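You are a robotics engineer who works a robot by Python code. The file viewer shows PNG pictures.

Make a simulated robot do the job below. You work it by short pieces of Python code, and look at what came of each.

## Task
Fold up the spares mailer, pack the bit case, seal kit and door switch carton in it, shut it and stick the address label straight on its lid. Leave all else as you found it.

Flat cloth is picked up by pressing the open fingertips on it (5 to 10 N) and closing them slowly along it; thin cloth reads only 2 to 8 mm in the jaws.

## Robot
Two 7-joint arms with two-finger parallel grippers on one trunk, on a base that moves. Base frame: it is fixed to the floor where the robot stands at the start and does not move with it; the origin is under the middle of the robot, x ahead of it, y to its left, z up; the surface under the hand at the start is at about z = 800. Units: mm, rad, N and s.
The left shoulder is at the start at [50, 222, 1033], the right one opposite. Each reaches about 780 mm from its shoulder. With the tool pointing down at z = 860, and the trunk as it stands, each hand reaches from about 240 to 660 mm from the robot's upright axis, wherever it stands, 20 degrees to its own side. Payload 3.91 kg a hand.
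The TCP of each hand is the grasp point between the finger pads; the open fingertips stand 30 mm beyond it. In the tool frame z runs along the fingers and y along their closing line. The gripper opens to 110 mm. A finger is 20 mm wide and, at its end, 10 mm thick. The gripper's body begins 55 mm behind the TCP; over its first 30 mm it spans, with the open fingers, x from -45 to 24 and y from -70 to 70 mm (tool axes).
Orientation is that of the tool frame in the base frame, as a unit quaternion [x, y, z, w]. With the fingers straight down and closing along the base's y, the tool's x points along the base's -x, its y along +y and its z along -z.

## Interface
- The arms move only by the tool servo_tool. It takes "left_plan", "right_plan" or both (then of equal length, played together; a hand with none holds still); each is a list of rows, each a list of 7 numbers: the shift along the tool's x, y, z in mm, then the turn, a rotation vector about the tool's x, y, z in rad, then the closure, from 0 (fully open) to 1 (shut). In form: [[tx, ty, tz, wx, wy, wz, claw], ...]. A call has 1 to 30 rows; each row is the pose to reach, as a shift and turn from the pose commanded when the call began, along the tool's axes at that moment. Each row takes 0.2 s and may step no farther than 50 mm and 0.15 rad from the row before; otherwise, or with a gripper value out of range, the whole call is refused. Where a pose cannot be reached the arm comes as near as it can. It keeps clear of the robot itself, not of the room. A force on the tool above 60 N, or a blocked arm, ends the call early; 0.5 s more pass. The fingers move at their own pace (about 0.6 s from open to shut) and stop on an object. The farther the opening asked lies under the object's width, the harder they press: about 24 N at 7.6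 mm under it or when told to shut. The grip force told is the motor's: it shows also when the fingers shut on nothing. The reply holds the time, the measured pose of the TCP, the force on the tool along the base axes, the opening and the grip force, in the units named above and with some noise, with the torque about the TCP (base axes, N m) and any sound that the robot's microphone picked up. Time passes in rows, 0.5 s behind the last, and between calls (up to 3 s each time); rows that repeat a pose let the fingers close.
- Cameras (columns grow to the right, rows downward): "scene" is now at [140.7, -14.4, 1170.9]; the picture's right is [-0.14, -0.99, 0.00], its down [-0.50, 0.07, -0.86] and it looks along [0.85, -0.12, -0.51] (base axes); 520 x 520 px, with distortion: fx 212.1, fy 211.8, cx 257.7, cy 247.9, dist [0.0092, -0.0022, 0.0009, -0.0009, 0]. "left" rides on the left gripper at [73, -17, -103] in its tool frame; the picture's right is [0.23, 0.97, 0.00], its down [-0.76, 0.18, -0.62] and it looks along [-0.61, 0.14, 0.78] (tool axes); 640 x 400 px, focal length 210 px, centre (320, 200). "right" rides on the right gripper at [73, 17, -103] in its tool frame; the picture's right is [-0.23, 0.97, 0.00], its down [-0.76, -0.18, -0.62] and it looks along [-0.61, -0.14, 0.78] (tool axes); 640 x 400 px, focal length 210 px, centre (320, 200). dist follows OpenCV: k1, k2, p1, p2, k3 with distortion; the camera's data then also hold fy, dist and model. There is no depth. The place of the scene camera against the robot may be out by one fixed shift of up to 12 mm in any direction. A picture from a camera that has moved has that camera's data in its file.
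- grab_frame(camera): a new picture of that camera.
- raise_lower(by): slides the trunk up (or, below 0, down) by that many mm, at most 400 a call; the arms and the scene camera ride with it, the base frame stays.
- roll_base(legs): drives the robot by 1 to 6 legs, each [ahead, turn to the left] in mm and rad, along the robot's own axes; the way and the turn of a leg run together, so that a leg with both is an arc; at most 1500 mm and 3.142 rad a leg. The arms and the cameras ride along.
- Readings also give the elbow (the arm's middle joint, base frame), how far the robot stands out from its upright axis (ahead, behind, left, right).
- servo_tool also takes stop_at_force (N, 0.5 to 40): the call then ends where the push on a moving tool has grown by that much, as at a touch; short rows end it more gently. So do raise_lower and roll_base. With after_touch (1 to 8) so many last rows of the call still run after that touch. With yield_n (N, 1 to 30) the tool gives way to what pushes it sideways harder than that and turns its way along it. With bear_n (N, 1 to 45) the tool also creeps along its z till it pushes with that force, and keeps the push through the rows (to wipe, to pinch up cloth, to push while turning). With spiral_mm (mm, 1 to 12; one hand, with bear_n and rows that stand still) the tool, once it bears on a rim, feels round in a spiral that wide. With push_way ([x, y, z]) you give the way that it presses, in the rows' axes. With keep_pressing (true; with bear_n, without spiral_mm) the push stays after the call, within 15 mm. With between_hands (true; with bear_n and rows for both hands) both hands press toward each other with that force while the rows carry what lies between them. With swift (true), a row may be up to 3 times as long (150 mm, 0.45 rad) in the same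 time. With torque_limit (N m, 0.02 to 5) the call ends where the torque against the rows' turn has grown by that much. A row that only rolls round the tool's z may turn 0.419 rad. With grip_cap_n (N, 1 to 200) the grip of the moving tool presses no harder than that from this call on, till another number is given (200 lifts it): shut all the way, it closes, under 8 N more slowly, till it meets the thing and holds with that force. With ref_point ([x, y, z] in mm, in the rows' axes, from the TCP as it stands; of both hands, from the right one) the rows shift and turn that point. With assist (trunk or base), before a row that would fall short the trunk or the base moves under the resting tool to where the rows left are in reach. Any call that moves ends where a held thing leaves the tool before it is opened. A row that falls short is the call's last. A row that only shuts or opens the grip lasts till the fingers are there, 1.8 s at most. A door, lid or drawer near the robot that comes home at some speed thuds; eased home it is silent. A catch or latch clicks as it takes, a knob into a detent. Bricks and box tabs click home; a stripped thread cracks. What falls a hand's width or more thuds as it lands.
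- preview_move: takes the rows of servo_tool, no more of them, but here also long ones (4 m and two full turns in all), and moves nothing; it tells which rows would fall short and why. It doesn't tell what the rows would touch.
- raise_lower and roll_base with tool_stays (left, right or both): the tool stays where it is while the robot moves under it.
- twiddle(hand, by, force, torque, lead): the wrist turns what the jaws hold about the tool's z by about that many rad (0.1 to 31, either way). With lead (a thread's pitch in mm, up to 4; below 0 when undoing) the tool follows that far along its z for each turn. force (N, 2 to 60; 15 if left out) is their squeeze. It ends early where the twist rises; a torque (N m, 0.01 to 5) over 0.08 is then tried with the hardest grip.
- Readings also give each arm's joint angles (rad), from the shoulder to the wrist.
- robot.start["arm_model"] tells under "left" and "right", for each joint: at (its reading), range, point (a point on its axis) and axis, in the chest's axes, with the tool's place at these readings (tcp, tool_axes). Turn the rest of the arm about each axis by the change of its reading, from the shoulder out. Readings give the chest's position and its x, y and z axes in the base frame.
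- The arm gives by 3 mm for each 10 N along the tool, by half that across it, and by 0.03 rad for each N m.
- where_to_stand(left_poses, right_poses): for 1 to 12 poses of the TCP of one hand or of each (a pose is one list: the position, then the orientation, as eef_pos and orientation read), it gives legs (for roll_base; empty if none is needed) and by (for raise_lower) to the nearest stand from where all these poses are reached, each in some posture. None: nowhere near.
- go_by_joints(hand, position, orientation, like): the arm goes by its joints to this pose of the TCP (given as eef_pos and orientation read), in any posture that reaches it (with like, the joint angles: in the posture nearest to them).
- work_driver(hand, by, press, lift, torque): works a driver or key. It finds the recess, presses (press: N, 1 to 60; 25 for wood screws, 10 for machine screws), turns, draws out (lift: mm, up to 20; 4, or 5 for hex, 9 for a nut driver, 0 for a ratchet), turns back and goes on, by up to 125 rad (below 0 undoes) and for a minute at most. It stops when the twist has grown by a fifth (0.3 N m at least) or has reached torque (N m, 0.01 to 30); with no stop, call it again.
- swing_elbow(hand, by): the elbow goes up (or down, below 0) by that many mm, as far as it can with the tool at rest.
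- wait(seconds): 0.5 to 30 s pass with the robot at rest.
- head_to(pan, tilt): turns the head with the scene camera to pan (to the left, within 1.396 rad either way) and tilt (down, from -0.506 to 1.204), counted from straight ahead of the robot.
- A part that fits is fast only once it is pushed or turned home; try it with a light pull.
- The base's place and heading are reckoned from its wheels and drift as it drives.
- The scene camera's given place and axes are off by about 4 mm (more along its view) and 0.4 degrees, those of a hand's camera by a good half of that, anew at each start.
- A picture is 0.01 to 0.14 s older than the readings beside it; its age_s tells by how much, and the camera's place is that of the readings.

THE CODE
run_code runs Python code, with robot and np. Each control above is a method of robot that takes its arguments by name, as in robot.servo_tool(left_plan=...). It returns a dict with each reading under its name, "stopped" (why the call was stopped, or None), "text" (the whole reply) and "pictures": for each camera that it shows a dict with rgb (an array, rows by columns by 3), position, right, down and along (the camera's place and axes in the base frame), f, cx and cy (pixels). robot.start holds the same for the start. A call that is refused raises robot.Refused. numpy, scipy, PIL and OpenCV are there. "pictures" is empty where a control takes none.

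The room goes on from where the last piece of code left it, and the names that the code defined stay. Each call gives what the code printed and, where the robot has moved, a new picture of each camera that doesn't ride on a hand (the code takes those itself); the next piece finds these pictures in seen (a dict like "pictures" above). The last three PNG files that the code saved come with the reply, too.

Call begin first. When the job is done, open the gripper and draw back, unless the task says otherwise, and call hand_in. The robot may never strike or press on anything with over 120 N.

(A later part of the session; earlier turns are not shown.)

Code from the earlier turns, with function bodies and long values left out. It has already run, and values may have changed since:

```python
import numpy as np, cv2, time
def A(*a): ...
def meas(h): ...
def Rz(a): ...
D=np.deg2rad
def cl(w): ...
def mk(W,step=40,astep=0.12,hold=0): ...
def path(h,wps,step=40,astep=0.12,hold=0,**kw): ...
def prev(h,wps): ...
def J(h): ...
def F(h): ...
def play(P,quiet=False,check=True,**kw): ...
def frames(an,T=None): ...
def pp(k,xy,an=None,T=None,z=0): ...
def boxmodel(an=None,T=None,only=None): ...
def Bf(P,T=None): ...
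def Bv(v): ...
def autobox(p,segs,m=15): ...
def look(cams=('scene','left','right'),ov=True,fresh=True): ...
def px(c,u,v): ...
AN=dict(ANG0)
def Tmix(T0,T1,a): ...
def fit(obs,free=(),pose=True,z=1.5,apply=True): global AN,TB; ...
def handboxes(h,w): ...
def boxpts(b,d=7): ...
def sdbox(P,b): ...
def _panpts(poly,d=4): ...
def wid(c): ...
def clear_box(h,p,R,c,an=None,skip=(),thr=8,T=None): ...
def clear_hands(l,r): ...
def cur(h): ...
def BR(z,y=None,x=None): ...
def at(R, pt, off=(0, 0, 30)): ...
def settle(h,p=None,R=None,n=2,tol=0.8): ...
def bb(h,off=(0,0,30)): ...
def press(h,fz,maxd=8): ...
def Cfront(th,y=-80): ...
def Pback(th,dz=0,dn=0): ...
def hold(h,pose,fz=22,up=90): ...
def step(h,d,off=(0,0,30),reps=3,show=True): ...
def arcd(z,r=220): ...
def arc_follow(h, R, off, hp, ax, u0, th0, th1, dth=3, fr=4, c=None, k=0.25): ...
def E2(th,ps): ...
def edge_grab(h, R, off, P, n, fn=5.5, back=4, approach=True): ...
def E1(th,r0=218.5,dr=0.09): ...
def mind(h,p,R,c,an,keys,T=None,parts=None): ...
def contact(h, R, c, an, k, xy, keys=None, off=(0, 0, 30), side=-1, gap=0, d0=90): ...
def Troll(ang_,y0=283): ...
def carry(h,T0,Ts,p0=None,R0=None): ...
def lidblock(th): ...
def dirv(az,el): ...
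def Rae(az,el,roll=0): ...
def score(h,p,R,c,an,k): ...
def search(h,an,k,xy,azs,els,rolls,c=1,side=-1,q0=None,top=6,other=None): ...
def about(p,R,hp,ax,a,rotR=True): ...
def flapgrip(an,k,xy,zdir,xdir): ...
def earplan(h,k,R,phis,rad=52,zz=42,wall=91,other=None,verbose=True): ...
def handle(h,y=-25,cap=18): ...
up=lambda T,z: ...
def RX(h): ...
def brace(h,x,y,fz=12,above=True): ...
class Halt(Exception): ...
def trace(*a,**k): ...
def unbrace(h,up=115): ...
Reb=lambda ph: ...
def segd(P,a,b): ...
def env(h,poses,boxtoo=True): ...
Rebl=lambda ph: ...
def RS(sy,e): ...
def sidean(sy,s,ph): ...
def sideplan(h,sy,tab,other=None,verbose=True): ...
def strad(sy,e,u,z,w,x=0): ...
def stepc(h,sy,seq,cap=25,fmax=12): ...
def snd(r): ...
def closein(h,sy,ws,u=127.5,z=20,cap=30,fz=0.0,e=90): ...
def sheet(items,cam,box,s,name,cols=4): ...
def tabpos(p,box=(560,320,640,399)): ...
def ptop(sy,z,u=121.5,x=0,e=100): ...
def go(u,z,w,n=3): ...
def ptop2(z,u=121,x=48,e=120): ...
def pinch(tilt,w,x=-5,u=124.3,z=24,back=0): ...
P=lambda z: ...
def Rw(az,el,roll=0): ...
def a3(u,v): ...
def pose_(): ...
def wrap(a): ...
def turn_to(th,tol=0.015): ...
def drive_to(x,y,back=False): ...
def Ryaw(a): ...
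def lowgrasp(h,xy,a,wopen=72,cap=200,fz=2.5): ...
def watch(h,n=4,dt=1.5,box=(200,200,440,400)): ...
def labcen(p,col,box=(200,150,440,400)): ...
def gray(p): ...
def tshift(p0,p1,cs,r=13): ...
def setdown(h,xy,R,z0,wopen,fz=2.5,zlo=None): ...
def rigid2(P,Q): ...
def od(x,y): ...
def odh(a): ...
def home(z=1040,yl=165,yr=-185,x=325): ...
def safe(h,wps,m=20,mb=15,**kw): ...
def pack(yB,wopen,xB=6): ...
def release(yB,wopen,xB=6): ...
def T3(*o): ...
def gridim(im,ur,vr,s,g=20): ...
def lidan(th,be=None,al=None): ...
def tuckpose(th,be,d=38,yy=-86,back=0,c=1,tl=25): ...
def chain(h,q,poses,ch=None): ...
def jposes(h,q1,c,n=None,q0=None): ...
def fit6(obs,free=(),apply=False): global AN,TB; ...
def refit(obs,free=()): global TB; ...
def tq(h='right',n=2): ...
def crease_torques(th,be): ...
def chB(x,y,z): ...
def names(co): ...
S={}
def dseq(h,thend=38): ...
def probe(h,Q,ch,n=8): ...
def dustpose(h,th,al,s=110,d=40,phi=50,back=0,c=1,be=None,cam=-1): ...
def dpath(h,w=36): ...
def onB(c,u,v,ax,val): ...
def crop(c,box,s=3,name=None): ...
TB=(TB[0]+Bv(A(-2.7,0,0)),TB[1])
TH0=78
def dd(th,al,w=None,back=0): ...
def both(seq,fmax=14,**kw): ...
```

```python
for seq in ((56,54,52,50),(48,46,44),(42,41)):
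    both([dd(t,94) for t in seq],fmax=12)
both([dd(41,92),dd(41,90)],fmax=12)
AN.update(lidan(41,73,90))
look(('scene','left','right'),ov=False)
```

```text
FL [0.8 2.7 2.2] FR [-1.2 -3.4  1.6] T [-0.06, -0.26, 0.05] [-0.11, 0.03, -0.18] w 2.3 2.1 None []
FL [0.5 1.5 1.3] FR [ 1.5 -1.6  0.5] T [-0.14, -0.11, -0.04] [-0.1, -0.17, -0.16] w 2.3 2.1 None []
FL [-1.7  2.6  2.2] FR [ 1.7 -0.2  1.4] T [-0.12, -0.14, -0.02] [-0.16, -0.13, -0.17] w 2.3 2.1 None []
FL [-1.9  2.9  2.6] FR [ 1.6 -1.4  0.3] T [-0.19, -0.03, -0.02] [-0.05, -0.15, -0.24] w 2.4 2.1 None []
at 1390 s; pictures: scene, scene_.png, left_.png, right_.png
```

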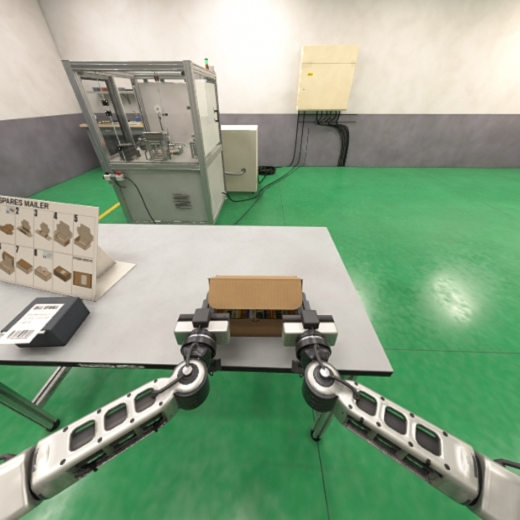

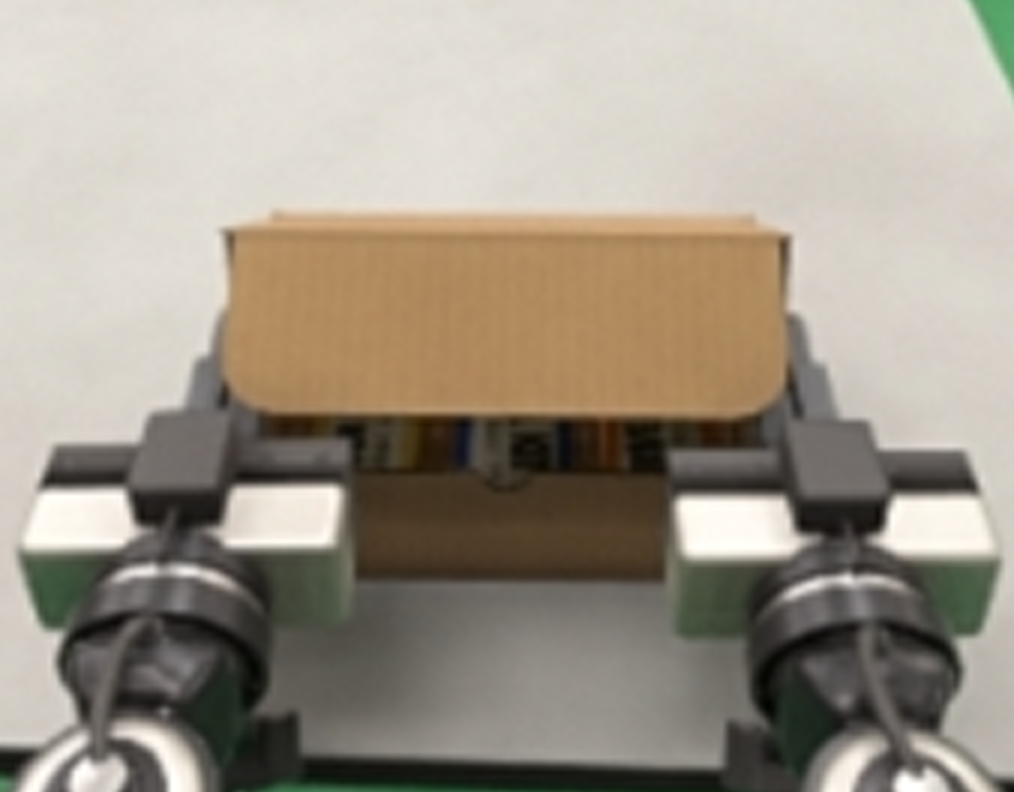

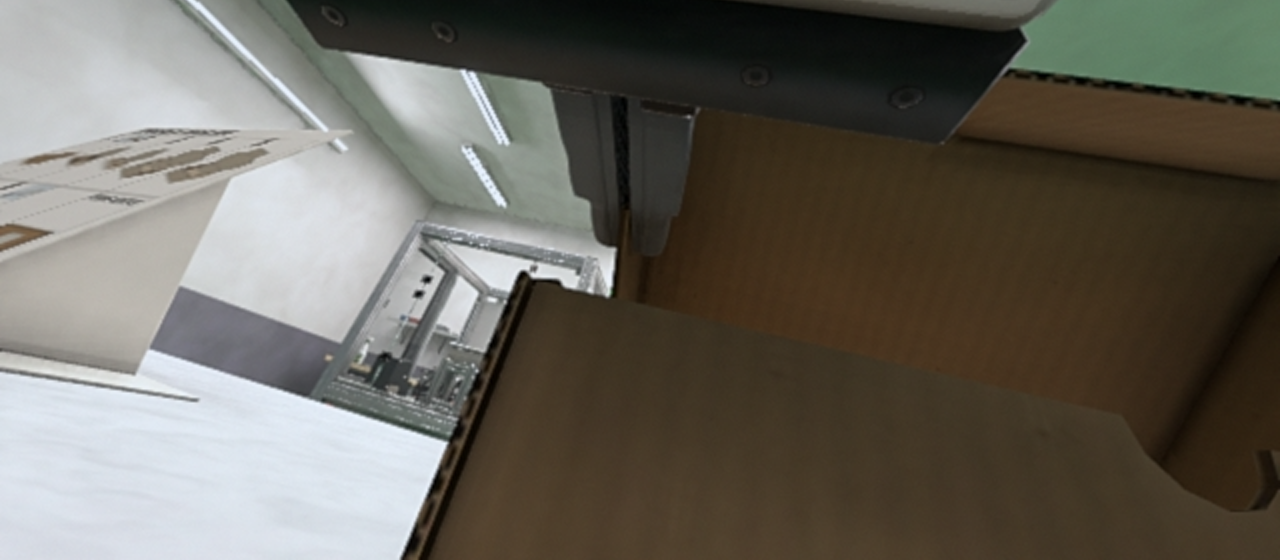

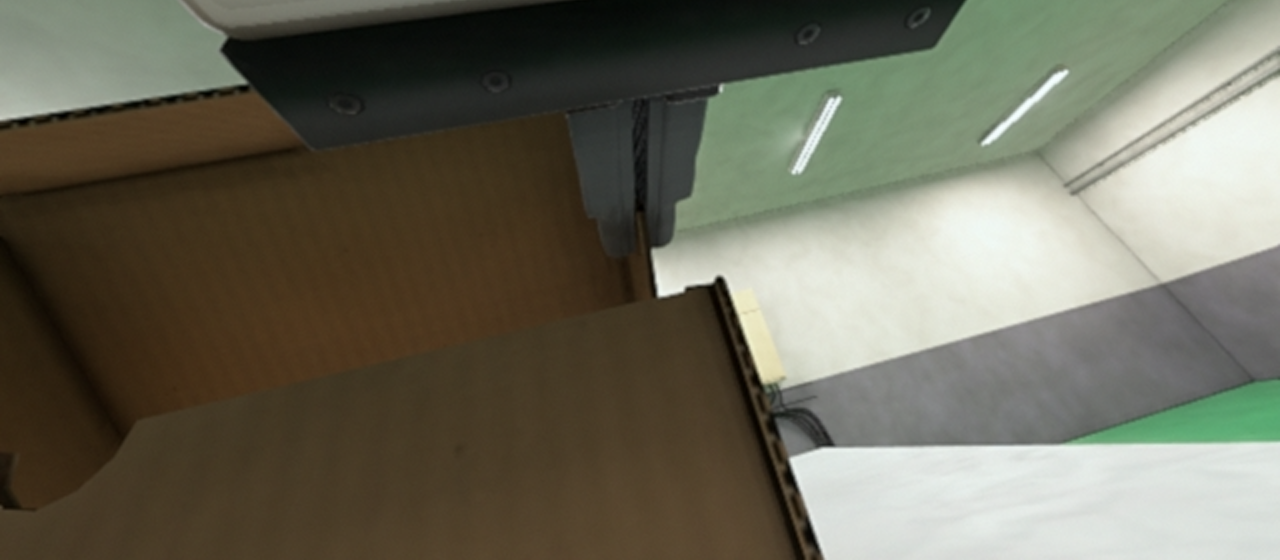

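```python
l,_=dd(41,90,16)
r=path('left',[l],hold=3,quiet=True)
r=path('left',[dd(41,90,16,back=50)[0]],step=15,quiet=True,stop_at_force=5); print(r['stopped'],TB[1].T@F('right'),S['right_wrist_torque'])
RL=Rae(-65,66,180)
def lidpress(th,s=78,y=35,gap=0,R=None,h='left'):
    R=RL if R is None else R
    return (contact(h,R,1,lidan(th,73,88),'lid',(157.5+s,y),gap=gap),R,1)
for th in (41,30,20,0):
    p=lidpress(th); print(th,Bf(p[0]).round(1),clear_box('left',*p,lidan(th,73,88),thr=25),clear_hands(p,cur('right')))
RT=Rae(12,28,180)
def tuckpush(th,be,d=44,y=-45,gap=0):
    return (contact('right',RT,1,lidan(th,be,88),'tuck',(314.5+d,y),gap=gap),RT,1)
for th,be in ((30,73),(30,105),(25,105),(21,103)):
    p=tuckpush(th,be); print(th,be,Bf(p[0]).round(1),clear_box('right',*p,lidan(th,be,88),thr=25),clear_hands(lidpress(th),p), Bf(pp('tuck',(382,0),lidan(th,be))).round(1))
look(('scene','left'),ov=True)
```

```text
None [ 0.824 -0.671  2.   ] [-0.07, -0.06, -0.12]
41 [ 23.6  46.1 167.1] {'lid:tip+': 5.8, 'lid:tip-': 0.1, 'lid:fin+': 20.0, 'lid:fin-': 10.5, 'lid:body': 24.1, 'tuck:body': 24.1} (109.3, 'body/body')
30 [ 12.2  46.1 155.1] {'lid:tip+': 4.3, 'lid:tip-': 0.1, 'lid:fin+': 22.0, 'lid:fin-': 14.7} (95.7, 'body/body')
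20 [  4.1  46.1 142. ] {'lid:tip+': 2.9, 'lid:tip-': 0.0, 'lid:fin+': 22.9, 'lid:fin-': 18.0} (83.8, 'body/body')
0 [ -3.8  46.1 112. ] {'lid:tip+': 0.1, 'lid:tip-': 0.0, 'lid:fin+': 22.8, 'lid:fin-': 22.8} (67.6, 'body/body')
30 73 [-119.   -50.5  146.1] {'tuck:tip+': 2.0, 'tuck:tip-': 0.0, 'tuck:fin+': 24.8, 'tuck:fin-': 22.6} (97.1, 'body/tip+') [-106.    -0.   111.5]
30 105 [-98.6 -50.5 130.3] {'tuck:tip+': 1.5, 'tuck:tip-': 0.0, 'tuck:fin-': 21.9} (79.9, 'body/body') [-74.1   0.   92.3]
25 105 [-102.2  -50.5  117.1] {'front:tip+': 16.2, 'front:tip-': 16.2, 'tuck:tip+': 1.6, 'tuck:tip-': 0.1, 'tuck:fin+': 24.6, 'tuck:fin-': 21.3} (79.8, 'body/body') [-74.7   0.   78.9]
21 103 [-105.3  -50.5  106.6] {'front:tip+': 7.1, 'front:tip-': 6.2, 'tuck:tip+': 1.6, 'tuck:tip-': 0.1, 'tuck:fin+': 24.4, 'tuck:fin-': 21.0} (80.5, 'body/body') [-76.6   0.   68.4]
at 1395 s; pictures: scene, scene_.png, left_.png
```

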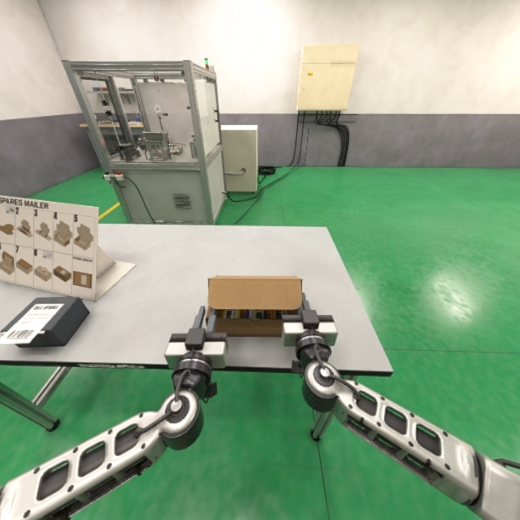

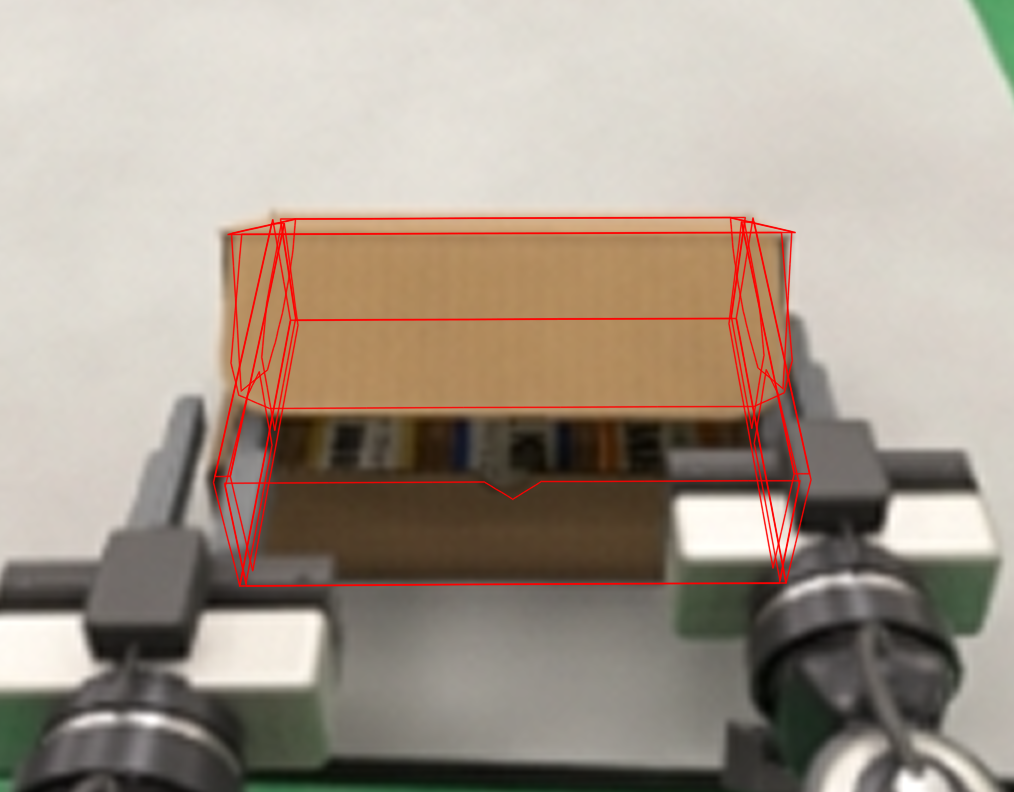

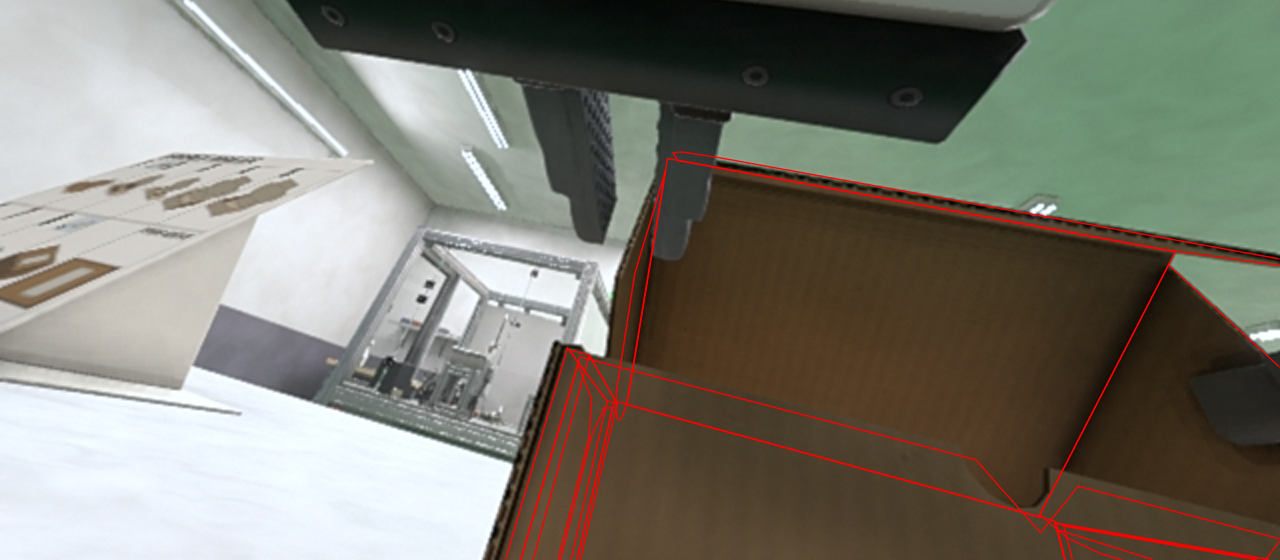

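```python
AN.update(lidan(41,73,88))
p0,R0,_=cur('left')
RS1=Rae(-90,50,180)
wps=[(p0+Bv(A(-25,15,3)),R0,cl(16)),(p0+Bv(A(-30,80,40)),R0,1),(at(Rae(-45,35,180),A(-70,200,190)),Rae(-45,35,180),1),(at(RS1,A(-45,185,170)),RS1,1)]
Pp=mk({'left':wps},step=20,astep=0.1)['left']
print([ (i,c) for i,c in enumerate(clear_box('left',*x,thr=15) for x in Pp) if c], env('left',Pp))
print(prev('left',wps))
```

```text
[(0, {'tuck:tip-': 13.9})] ((190, 20, 'hand'), (171, 0, 'forearm-box'))
every row is in reach
at 1395 s; pictures: scene
```

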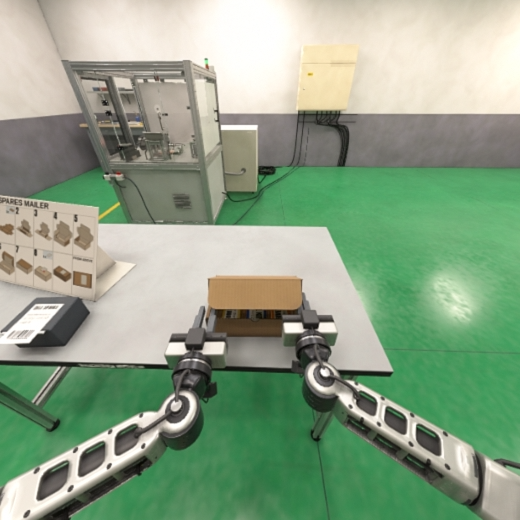

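```python
r=path('left',wps,quiet=True); print(r['stopped'],J('left').round(2),F('right'))
settle('left')
look(('left',),ov=True); import shutil; shutil.copy('left_.png','l1.png'); look(('left',),ov=False,fresh=False)
```

```text
None [ 1.36  0.89 -1.52  1.36  2.14 -1.16 -1.29] [-0.9 -0.8  1.4]
at 1400 s; pictures: scene, l1.png, left_.png
```

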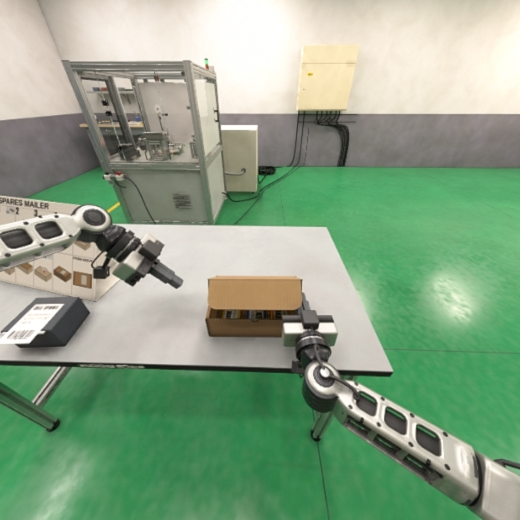

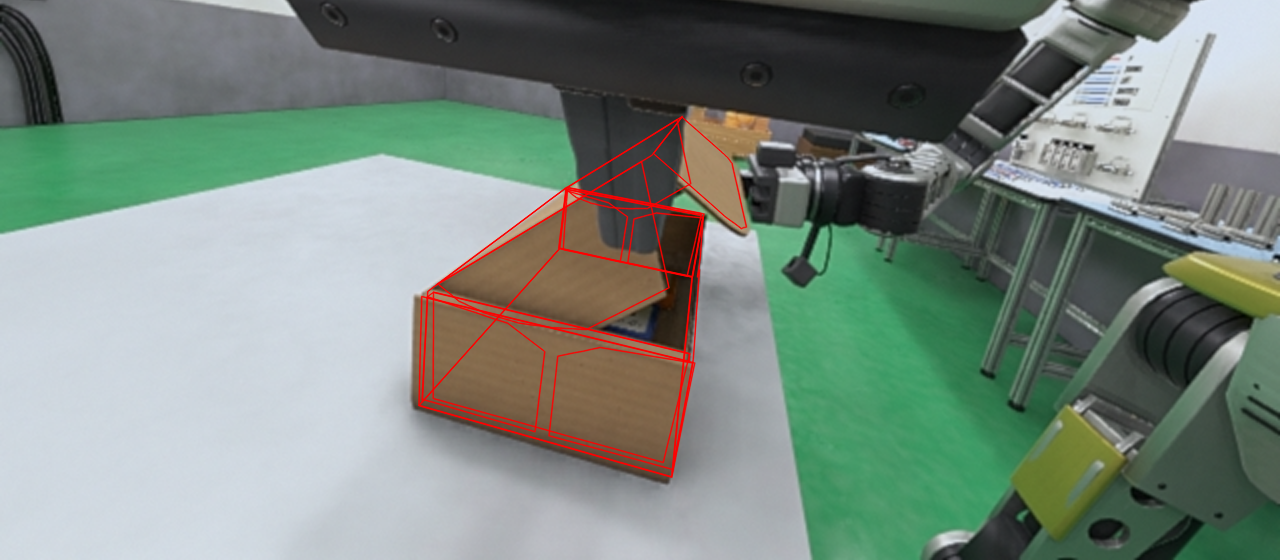

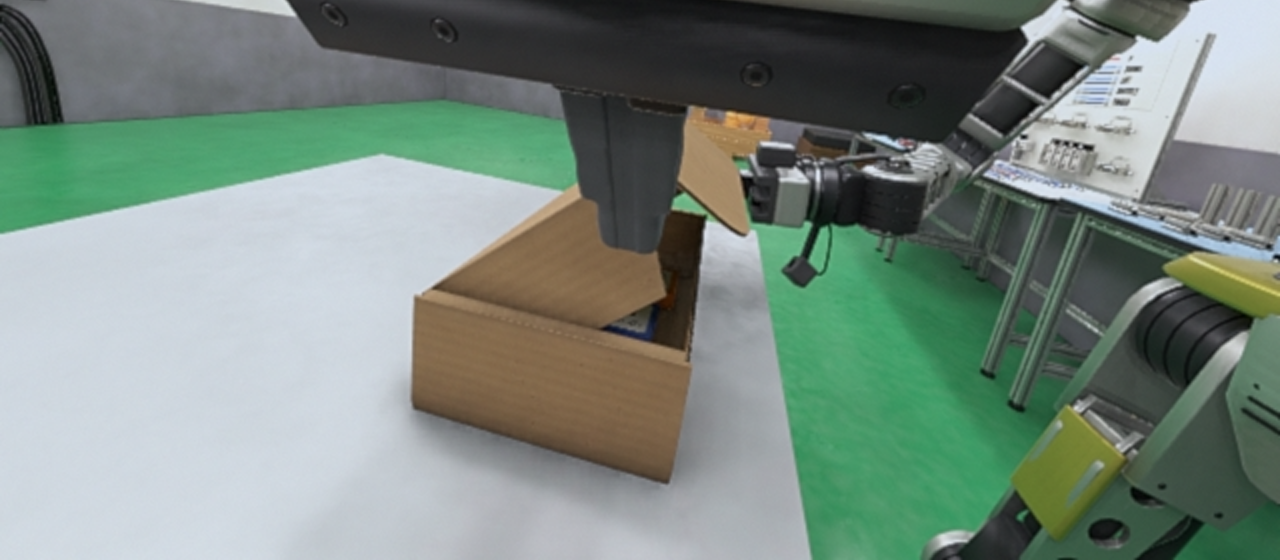

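```python
for nm,u,v,val in [('bb',413,407,129),('bf',669,483,129),('tb',415,295,130),('tf',690,366,130),('tucktip',746,235,102),('dust',665,292,119),('fartf',706,216,-120)]:
    print(nm,onB('left',u,v,1,val))
print(Bf(pp('tuck',(382,92))).round(1),Bf(pp('dustL',(284,180))).round(1))
obs=[('left',413,407,'B',(81.5,127,0)),('left',669,483,'B',(-81.5,127,0)),('left',415,295,'B',(81.5,128,79)),('left',690,366,'B',(-81.5,128,79)),('left',706,216,'B',(-81.5,-121,77)),('left',746,235,'tuck',(380,100)),('left',665,292,'dustL',(284,180))]
T,an=fit6(obs,('lid','tuck'))
```

```text
bb [ 80.5 129.    3.9]
bf [-79.1 129.    1.7]
tb [ 81.  130.   80.7]
tf [-77.9 130.   78.4]
tucktip [-96.  102.  144.8]
dust [-58.3 119.  110.4]
fartf [ -82.9 -120.    77.6]
[-96.4  92.  146.2] [-59.7 115.8 111.8]
d [ 0.1 -0.8 -0.6] yaw -1.0 pitch 0.2 {'lid': 50.0, 'tuck': 70.6} res [0.2 0.3 0.4 1.5 0.7 0.7 0.9]
at 1400 s; pictures: none, as the robot has not moved
```

```python
refit(obs,('lid','tuck')); th=180-AN['lid']-AN['back']; print(th)
pre=lidpress(th,gap=12)
wps=[(at(RL,A(-10,150,215)),RL,1),(pre[0]+Bv(A(15,10,35)),RL,1),pre]
Pp=mk({'left':wps},step=20,astep=0.1)['left']
print([ (i,c) for i,c in enumerate(clear_box('left',*x,thr=11) for x in Pp) if c], env('left',Pp))
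r=path('left',wps,quiet=True); settle('left')
print(F('left'),F('right'),J('left').round(2))
r=path('left',[lidpress(th,gap=1.0)],step=3,quiet=True,hold=3,stop_at_force=2); print(r['stopped'],F('left'),F('right'),Bf(meas('left')[0]).round(1))
look(('scene','left'))
```

```text
d [ 0.1 -0.8 -0.6] yaw -1.0 pitch 0.2 {'lid': 50.0, 'tuck': 70.6} res [0.2 0.3 0.4 1.5 0.7 0.7 0.9]
[ 564.5 -673.6  800.4] -3.0
39.497934285382655
[] ((213, 0, 'hand'), (124, 14, 'forearm-box'))
[ 0.2 -0.3  0.2] [-0.6 -0.8  1.5] [ 1.51  0.34 -1.73  1.11  1.77 -1.   -0.41]
None [ 0.  -0.6 -0.5] [-0.5 -0.6  0.4] [ 20.2  45.5 167. ]
at 1406 s; pictures: scene, scene_.png, left_.png
```

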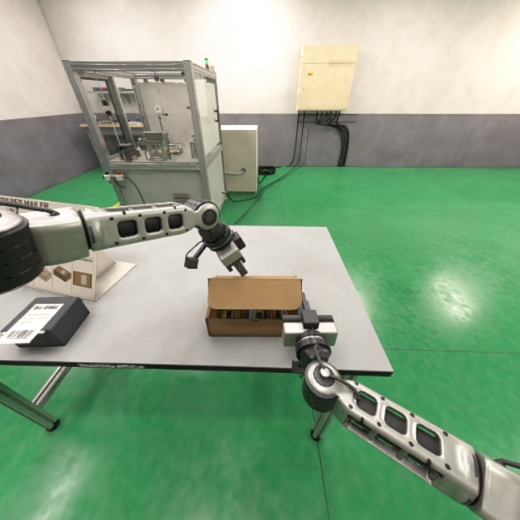

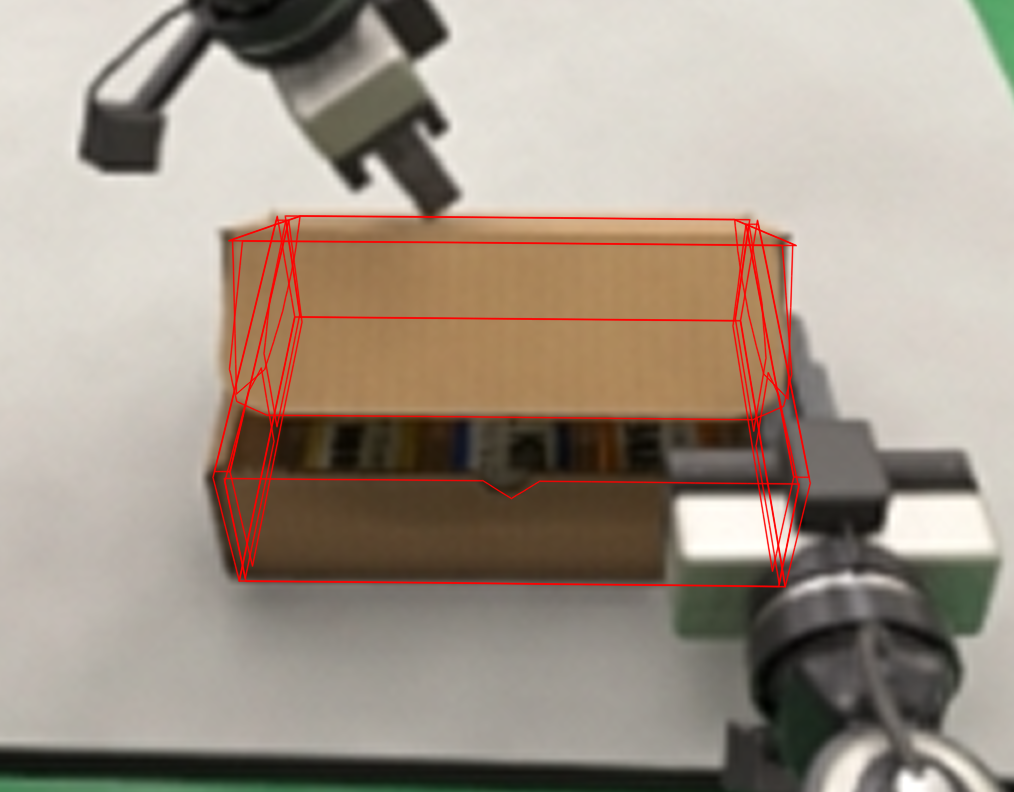

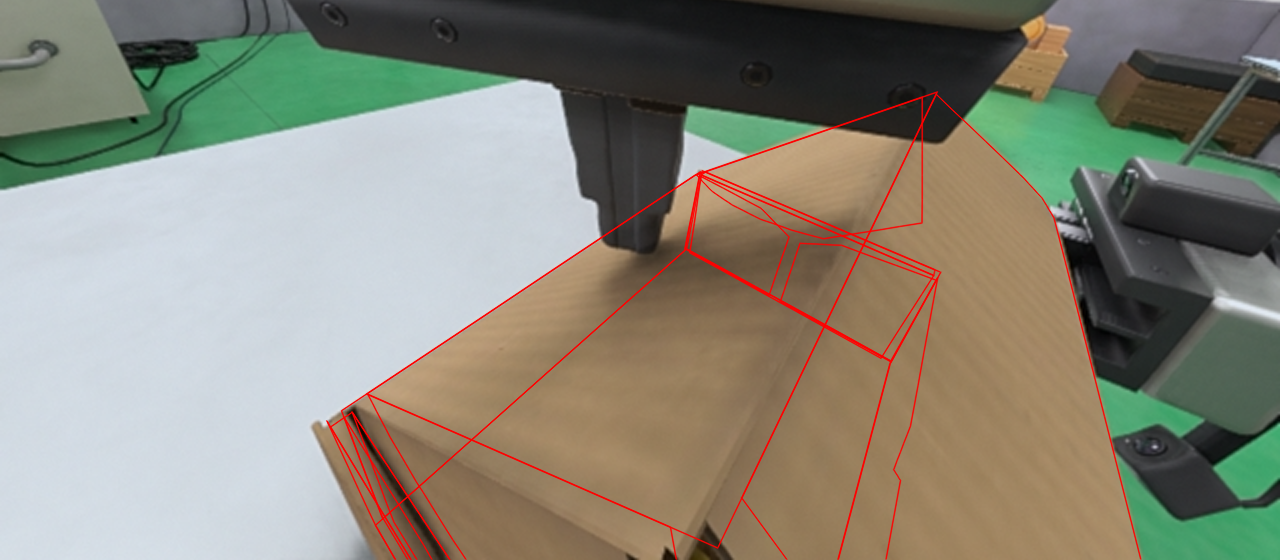

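```python
p0,R0,_=cur('right')
r=path('right',[(p0,R0,cl(16))],hold=3,quiet=True); print(F('left'),F('right'))
r=path('right',[(p0-R0[:,2]*50,R0,cl(16))],step=15,quiet=True,stop_at_force=5); print(r['stopped'],F('left'),F('right'))
if r['stopped']: raise Halt('x')
RS2=Rae(80,42,180)
wps=[(p0-R0[:,2]*75+Bv(A(0,-15,3)),R0,cl(16)),(p0-R0[:,2]*80+Bv(A(0,-80,40)),R0,1),(at(Rae(45,32,180),A(-90,-195,175)),Rae(45,32,180),1),(at(RS2,A(-115,-175,160)),RS2,1)]
Pp=mk({'right':wps},step=20,astep=0.1)['right']
cb=[ (i,c) for i,c in enumerate(clear_box('right',*x,thr=11) for x in Pp) if c]; print(cb, min(clear_hands(cur('left'),x)[0] for x in Pp))
if not cb:
    r=path('right',wps,quiet=True); settle('right')
look(('scene','left','right'),ov=False); print(F('left'),J('right').round(2))
```

```text
[ 0.8  0.2 -0.2] [-0.5 -0.7  0. ]
None [0.4 0.4 1.4] [-0.2  0.   0.4]
[(0, {'tuck:tip+': 10.7})] 154.8
[0.3 0.  1.7] [ 0.17  0.53 -1.03  1.92 -1.1  -1.04  1.56]
at 1410 s; pictures: scene, scene_.png, left_.png, right_.png
```

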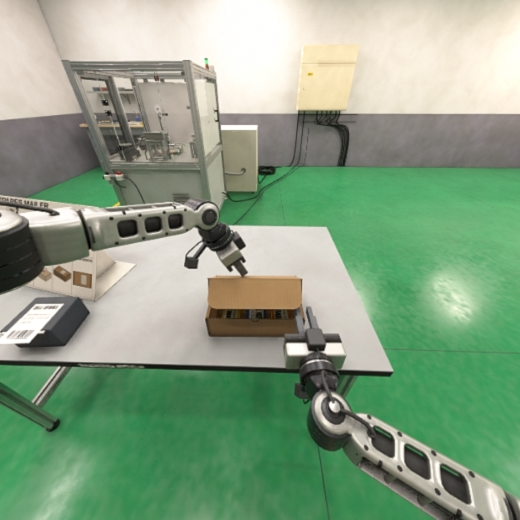

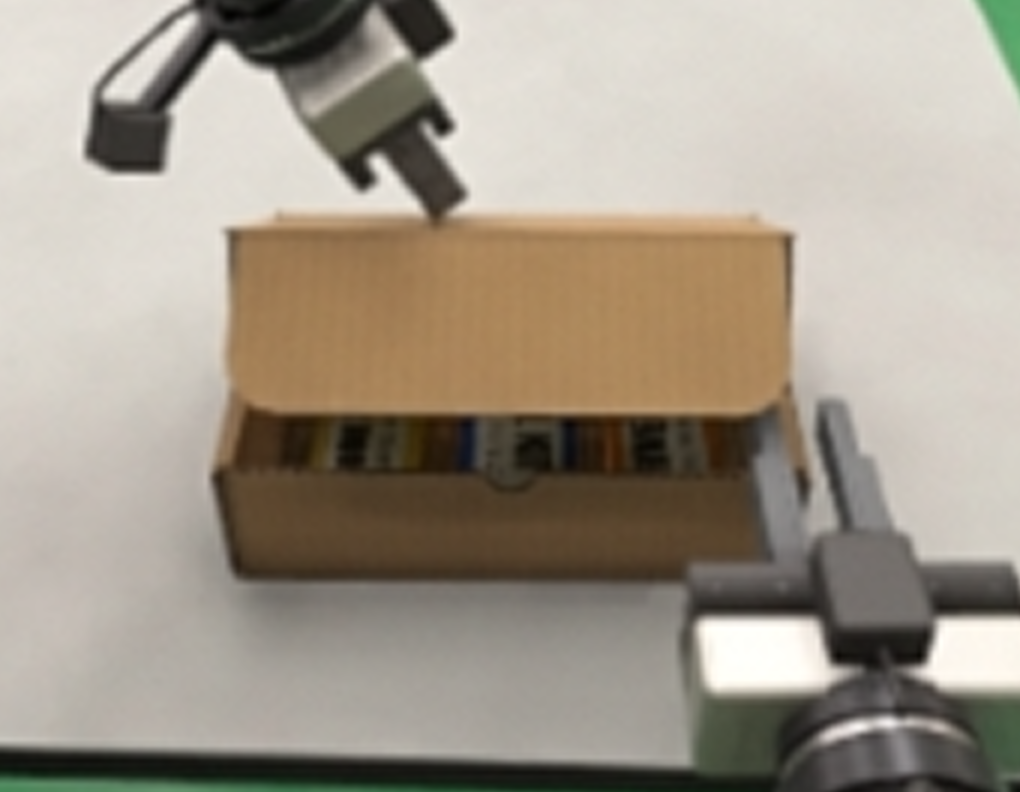

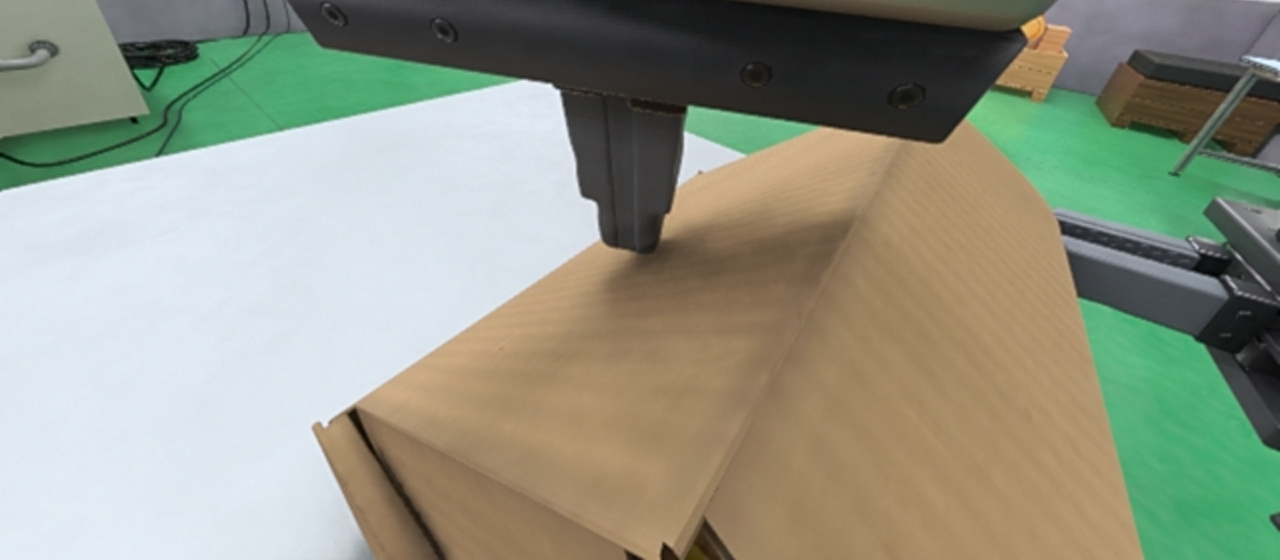

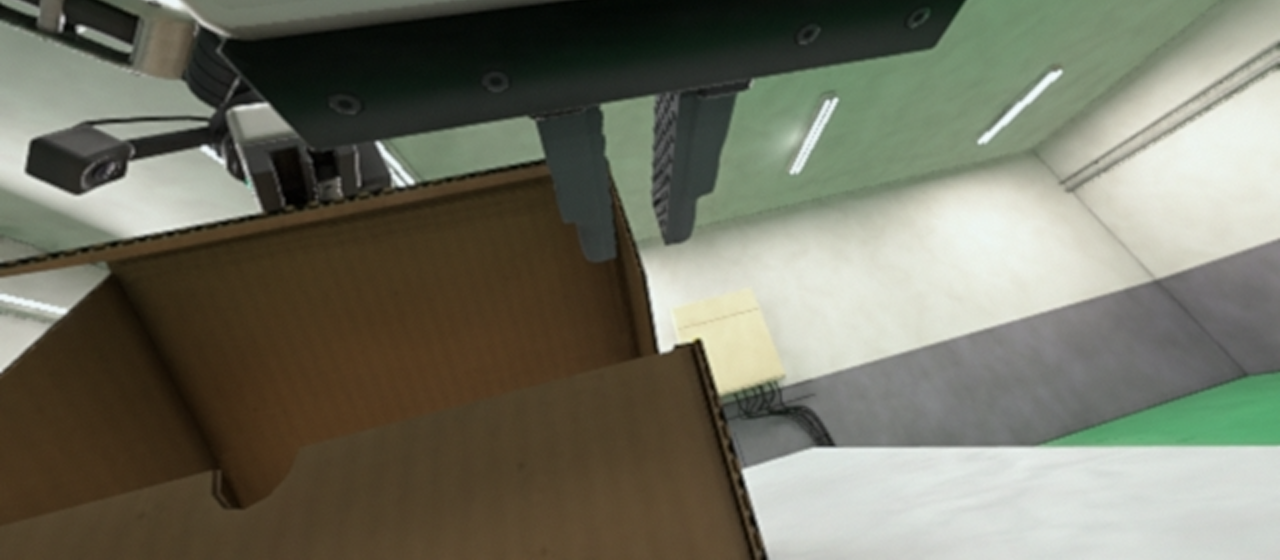

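```python
r=path('right',wps,quiet=True); settle('right')
look(('right',),ov=True); shutil.copy('right_.png','r1.png'); look(('right',),ov=False,fresh=False); print(F('left'),J('right').round(2))
```

```text
[ 0.4 -0.2  1.2] [ 1.31  1.17 -1.64  1.81  2.18 -0.78 -1.15]
at 1416 s; pictures: scene, r1.png, right_.png
```

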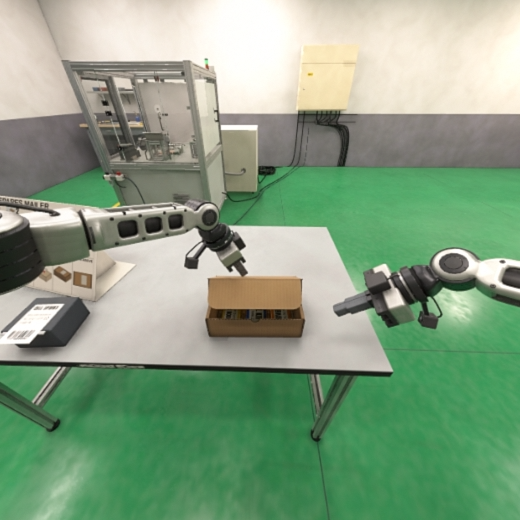

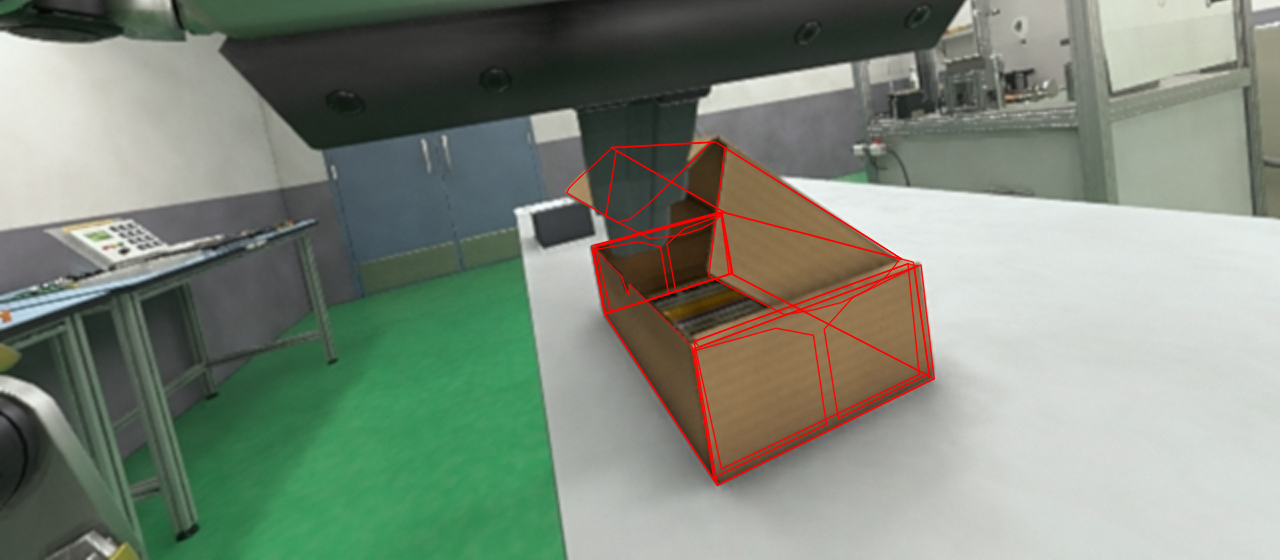

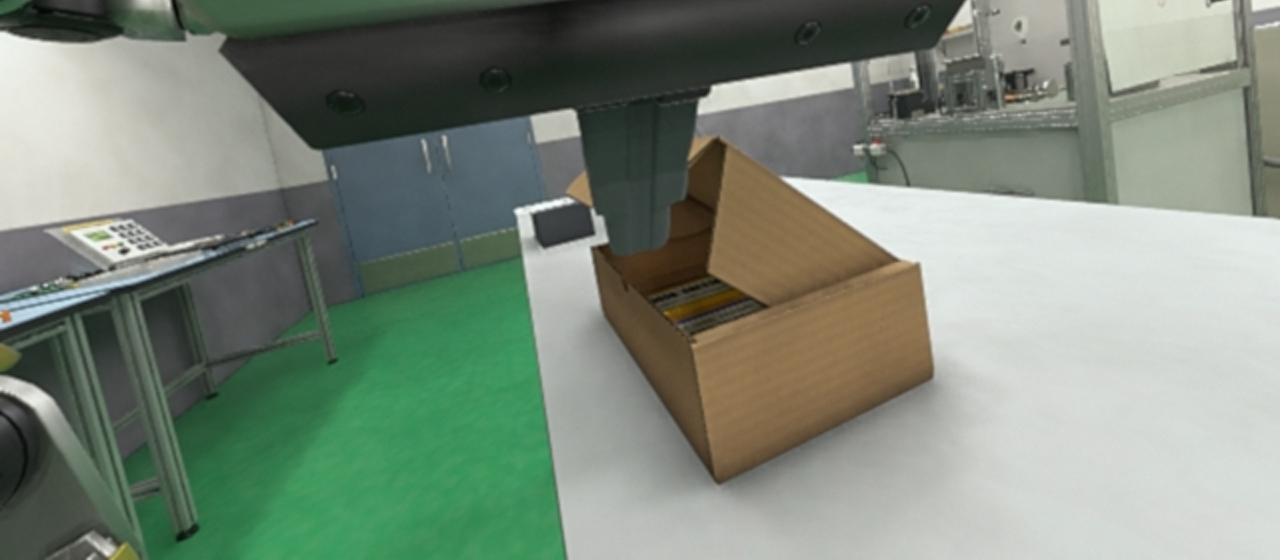

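```python
TB=(TB[0]+Bv(A(0.5,2,0)),Rz(D(-2.7)))
seq=[lidpress(t,s=s_) for t,s_ in zip(np.linspace(39,30,7),np.linspace(78,58,7))]
print([clear_box('left',*x,lidan(t,71,88),thr=14) for x,t in zip(seq[::3],(39,34.5,30))])
r=play({'left':seq+[seq[-1]]*3},quiet=True,stop_at_force=12); print(r['stopped'],TB[1].T@F('left'))
AN.update(lidan(31,71,88))
pre=tuckpush(31,71,gap=22)
wps=[(at(Rae(45,32,180),A(-150,-150,165)),Rae(45,32,180),1),(pre[0]+Bv(A(-25,-10,10)),RT,1),pre]
Pp=mk({'right':wps},step=20,astep=0.1)['right']
cb=[ (i,c) for i,c in enumerate(clear_box('right',*x,thr=15) for x in Pp) if c]; print(cb, min(clear_hands(cur('left'),x)[0] for x in Pp))
if not cb:
    r=path('right',wps,quiet=True); settle('right')
look(('scene','left','right')); print(F('left'),J('right').round(2))
```

```text
[{'lid:tip+': 5.0, 'lid:tip-': 0.1, 'lid:fin-': 10.7}, {'lid:tip+': 5.2, 'lid:tip-': 0.1, 'lid:fin-': 13.4}, {'lid:tip+': 4.3, 'lid:tip-': 0.0}]
None [-0.871 -0.642  4.   ]
[] 95.3
[0.  0.7 4.1] [ 0.64  0.56 -1.31  2.21 -0.25 -1.37  1.24]
at 1423 s; pictures: scene, scene_.png, left_.png, right_.png
```

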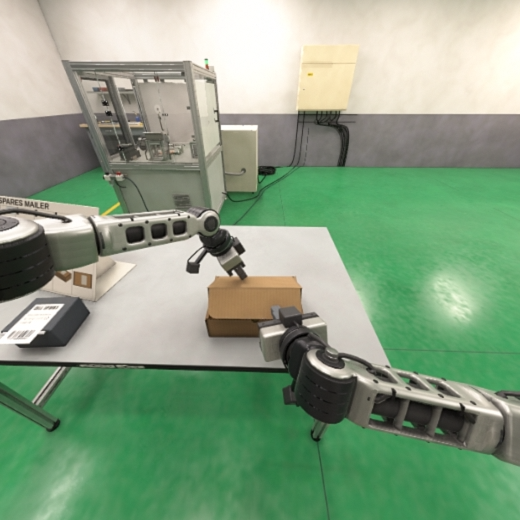

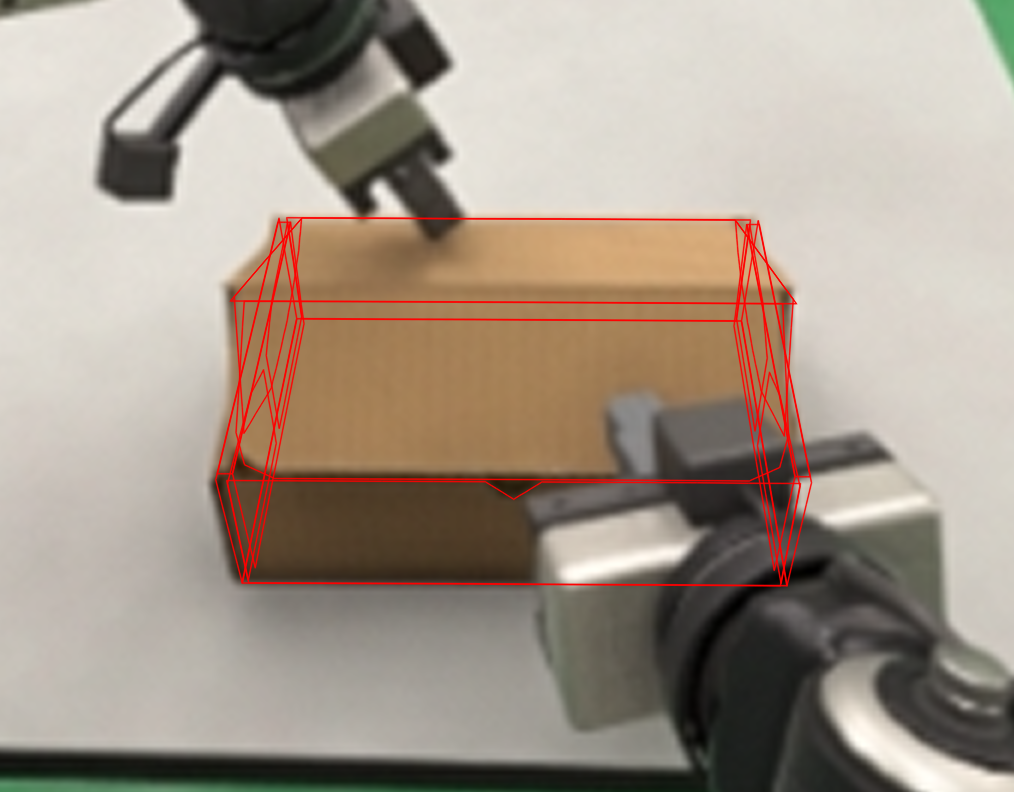

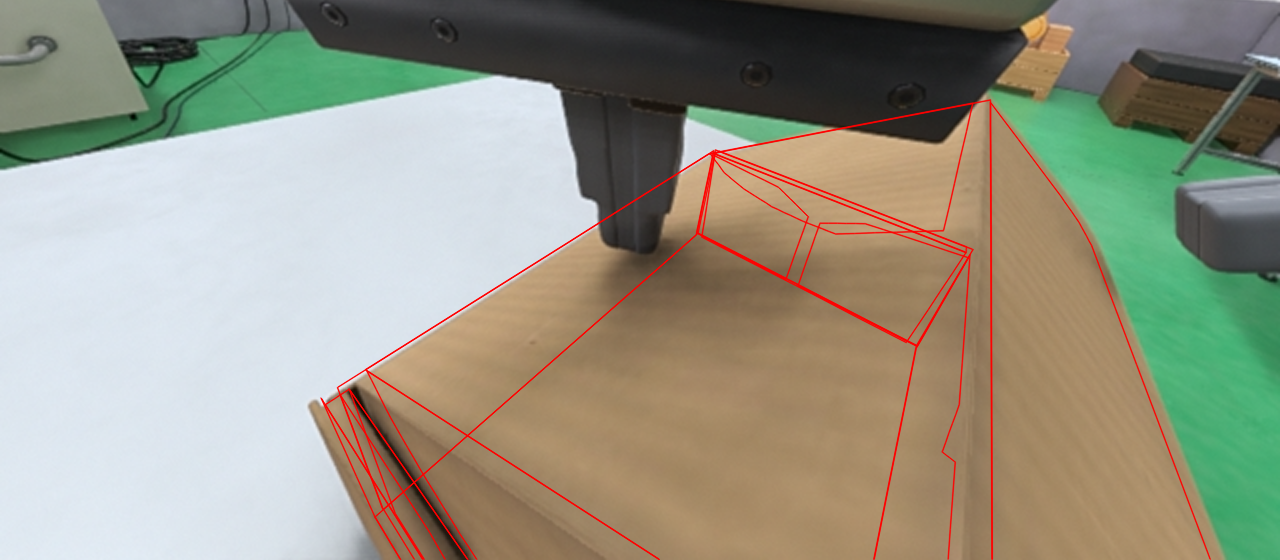

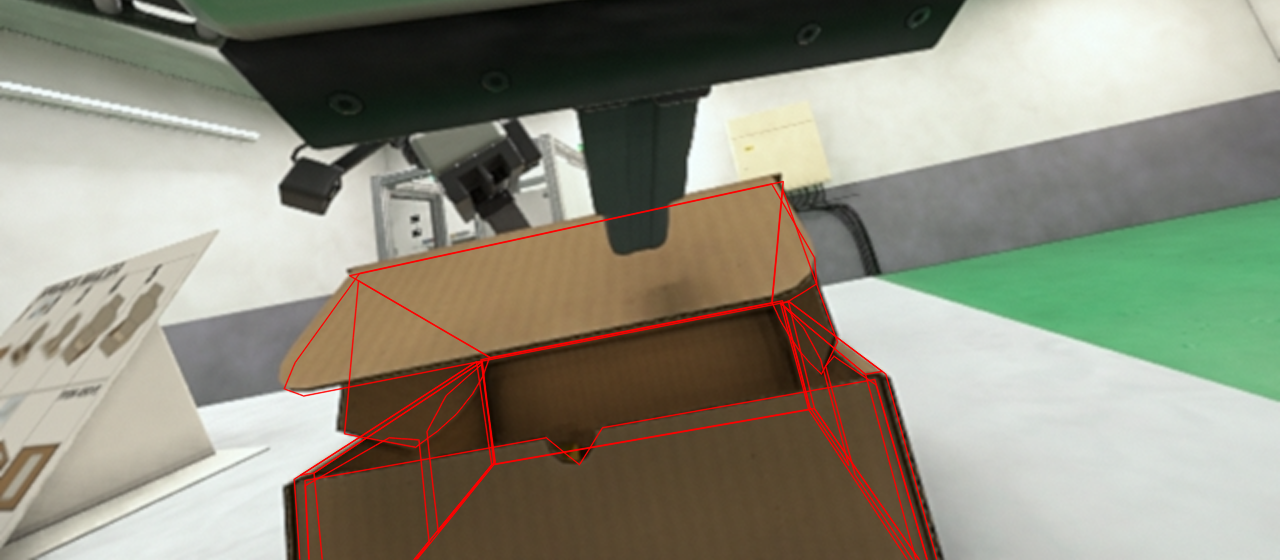

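```python
YT=15
print(clear_hands(lidpress(22,s=58),tuckpush(22,104,y=YT)),clear_hands(lidpress(30,s=58),tuckpush(31,104,y=YT)))
r=path('right',[tuckpush(32,71,y=YT,gap=22),tuckpush(32,71,y=YT,gap=5)],step=20,quiet=True); settle('right')
def lt(th,be,dth=2): return (lidpress(th-dth,s=58),tuckpush(th,be,y=YT))
both([lt(32,b) for b in (71,75,79,83,87)],fmax=12)
both([lt(t,b) for t,b in ((31.6,90),(31.2,93),(30.8,96),(30.4,99))],fmax=12)
both([lt(t,b) for t,b in ((30,101),(29.5,103),(29,105))],fmax=12)
AN.update(lidan(29,105,88))
look(('scene','left','right'))
```

```text
(78.6, 'body/fin+') (65.9, 'body/tip+')
FL [0.5 0.3 2.6] FR [-1.8 -0.3  0.4] T [0.0, 0.04, 0.0] [-0.02, 0.06, -0.03] w 0.1 0.0 None []
FL [ 1.2 -1.   0.2] FR [-3.2  1.1  1.3] T [-0.01, -0.06, 0.0] [-0.02, -0.04, 0.03] w 0.1 0.0 None []
FL [2.1 0.1 1.3] FR [-2.9  0.1  1.7] T [-0.01, -0.03, 0.0] [0.0, -0.04, -0.01] w 0.1 0.0 None []
at 1431 s; pictures: scene, scene_.png, left_.png, right_.png
```

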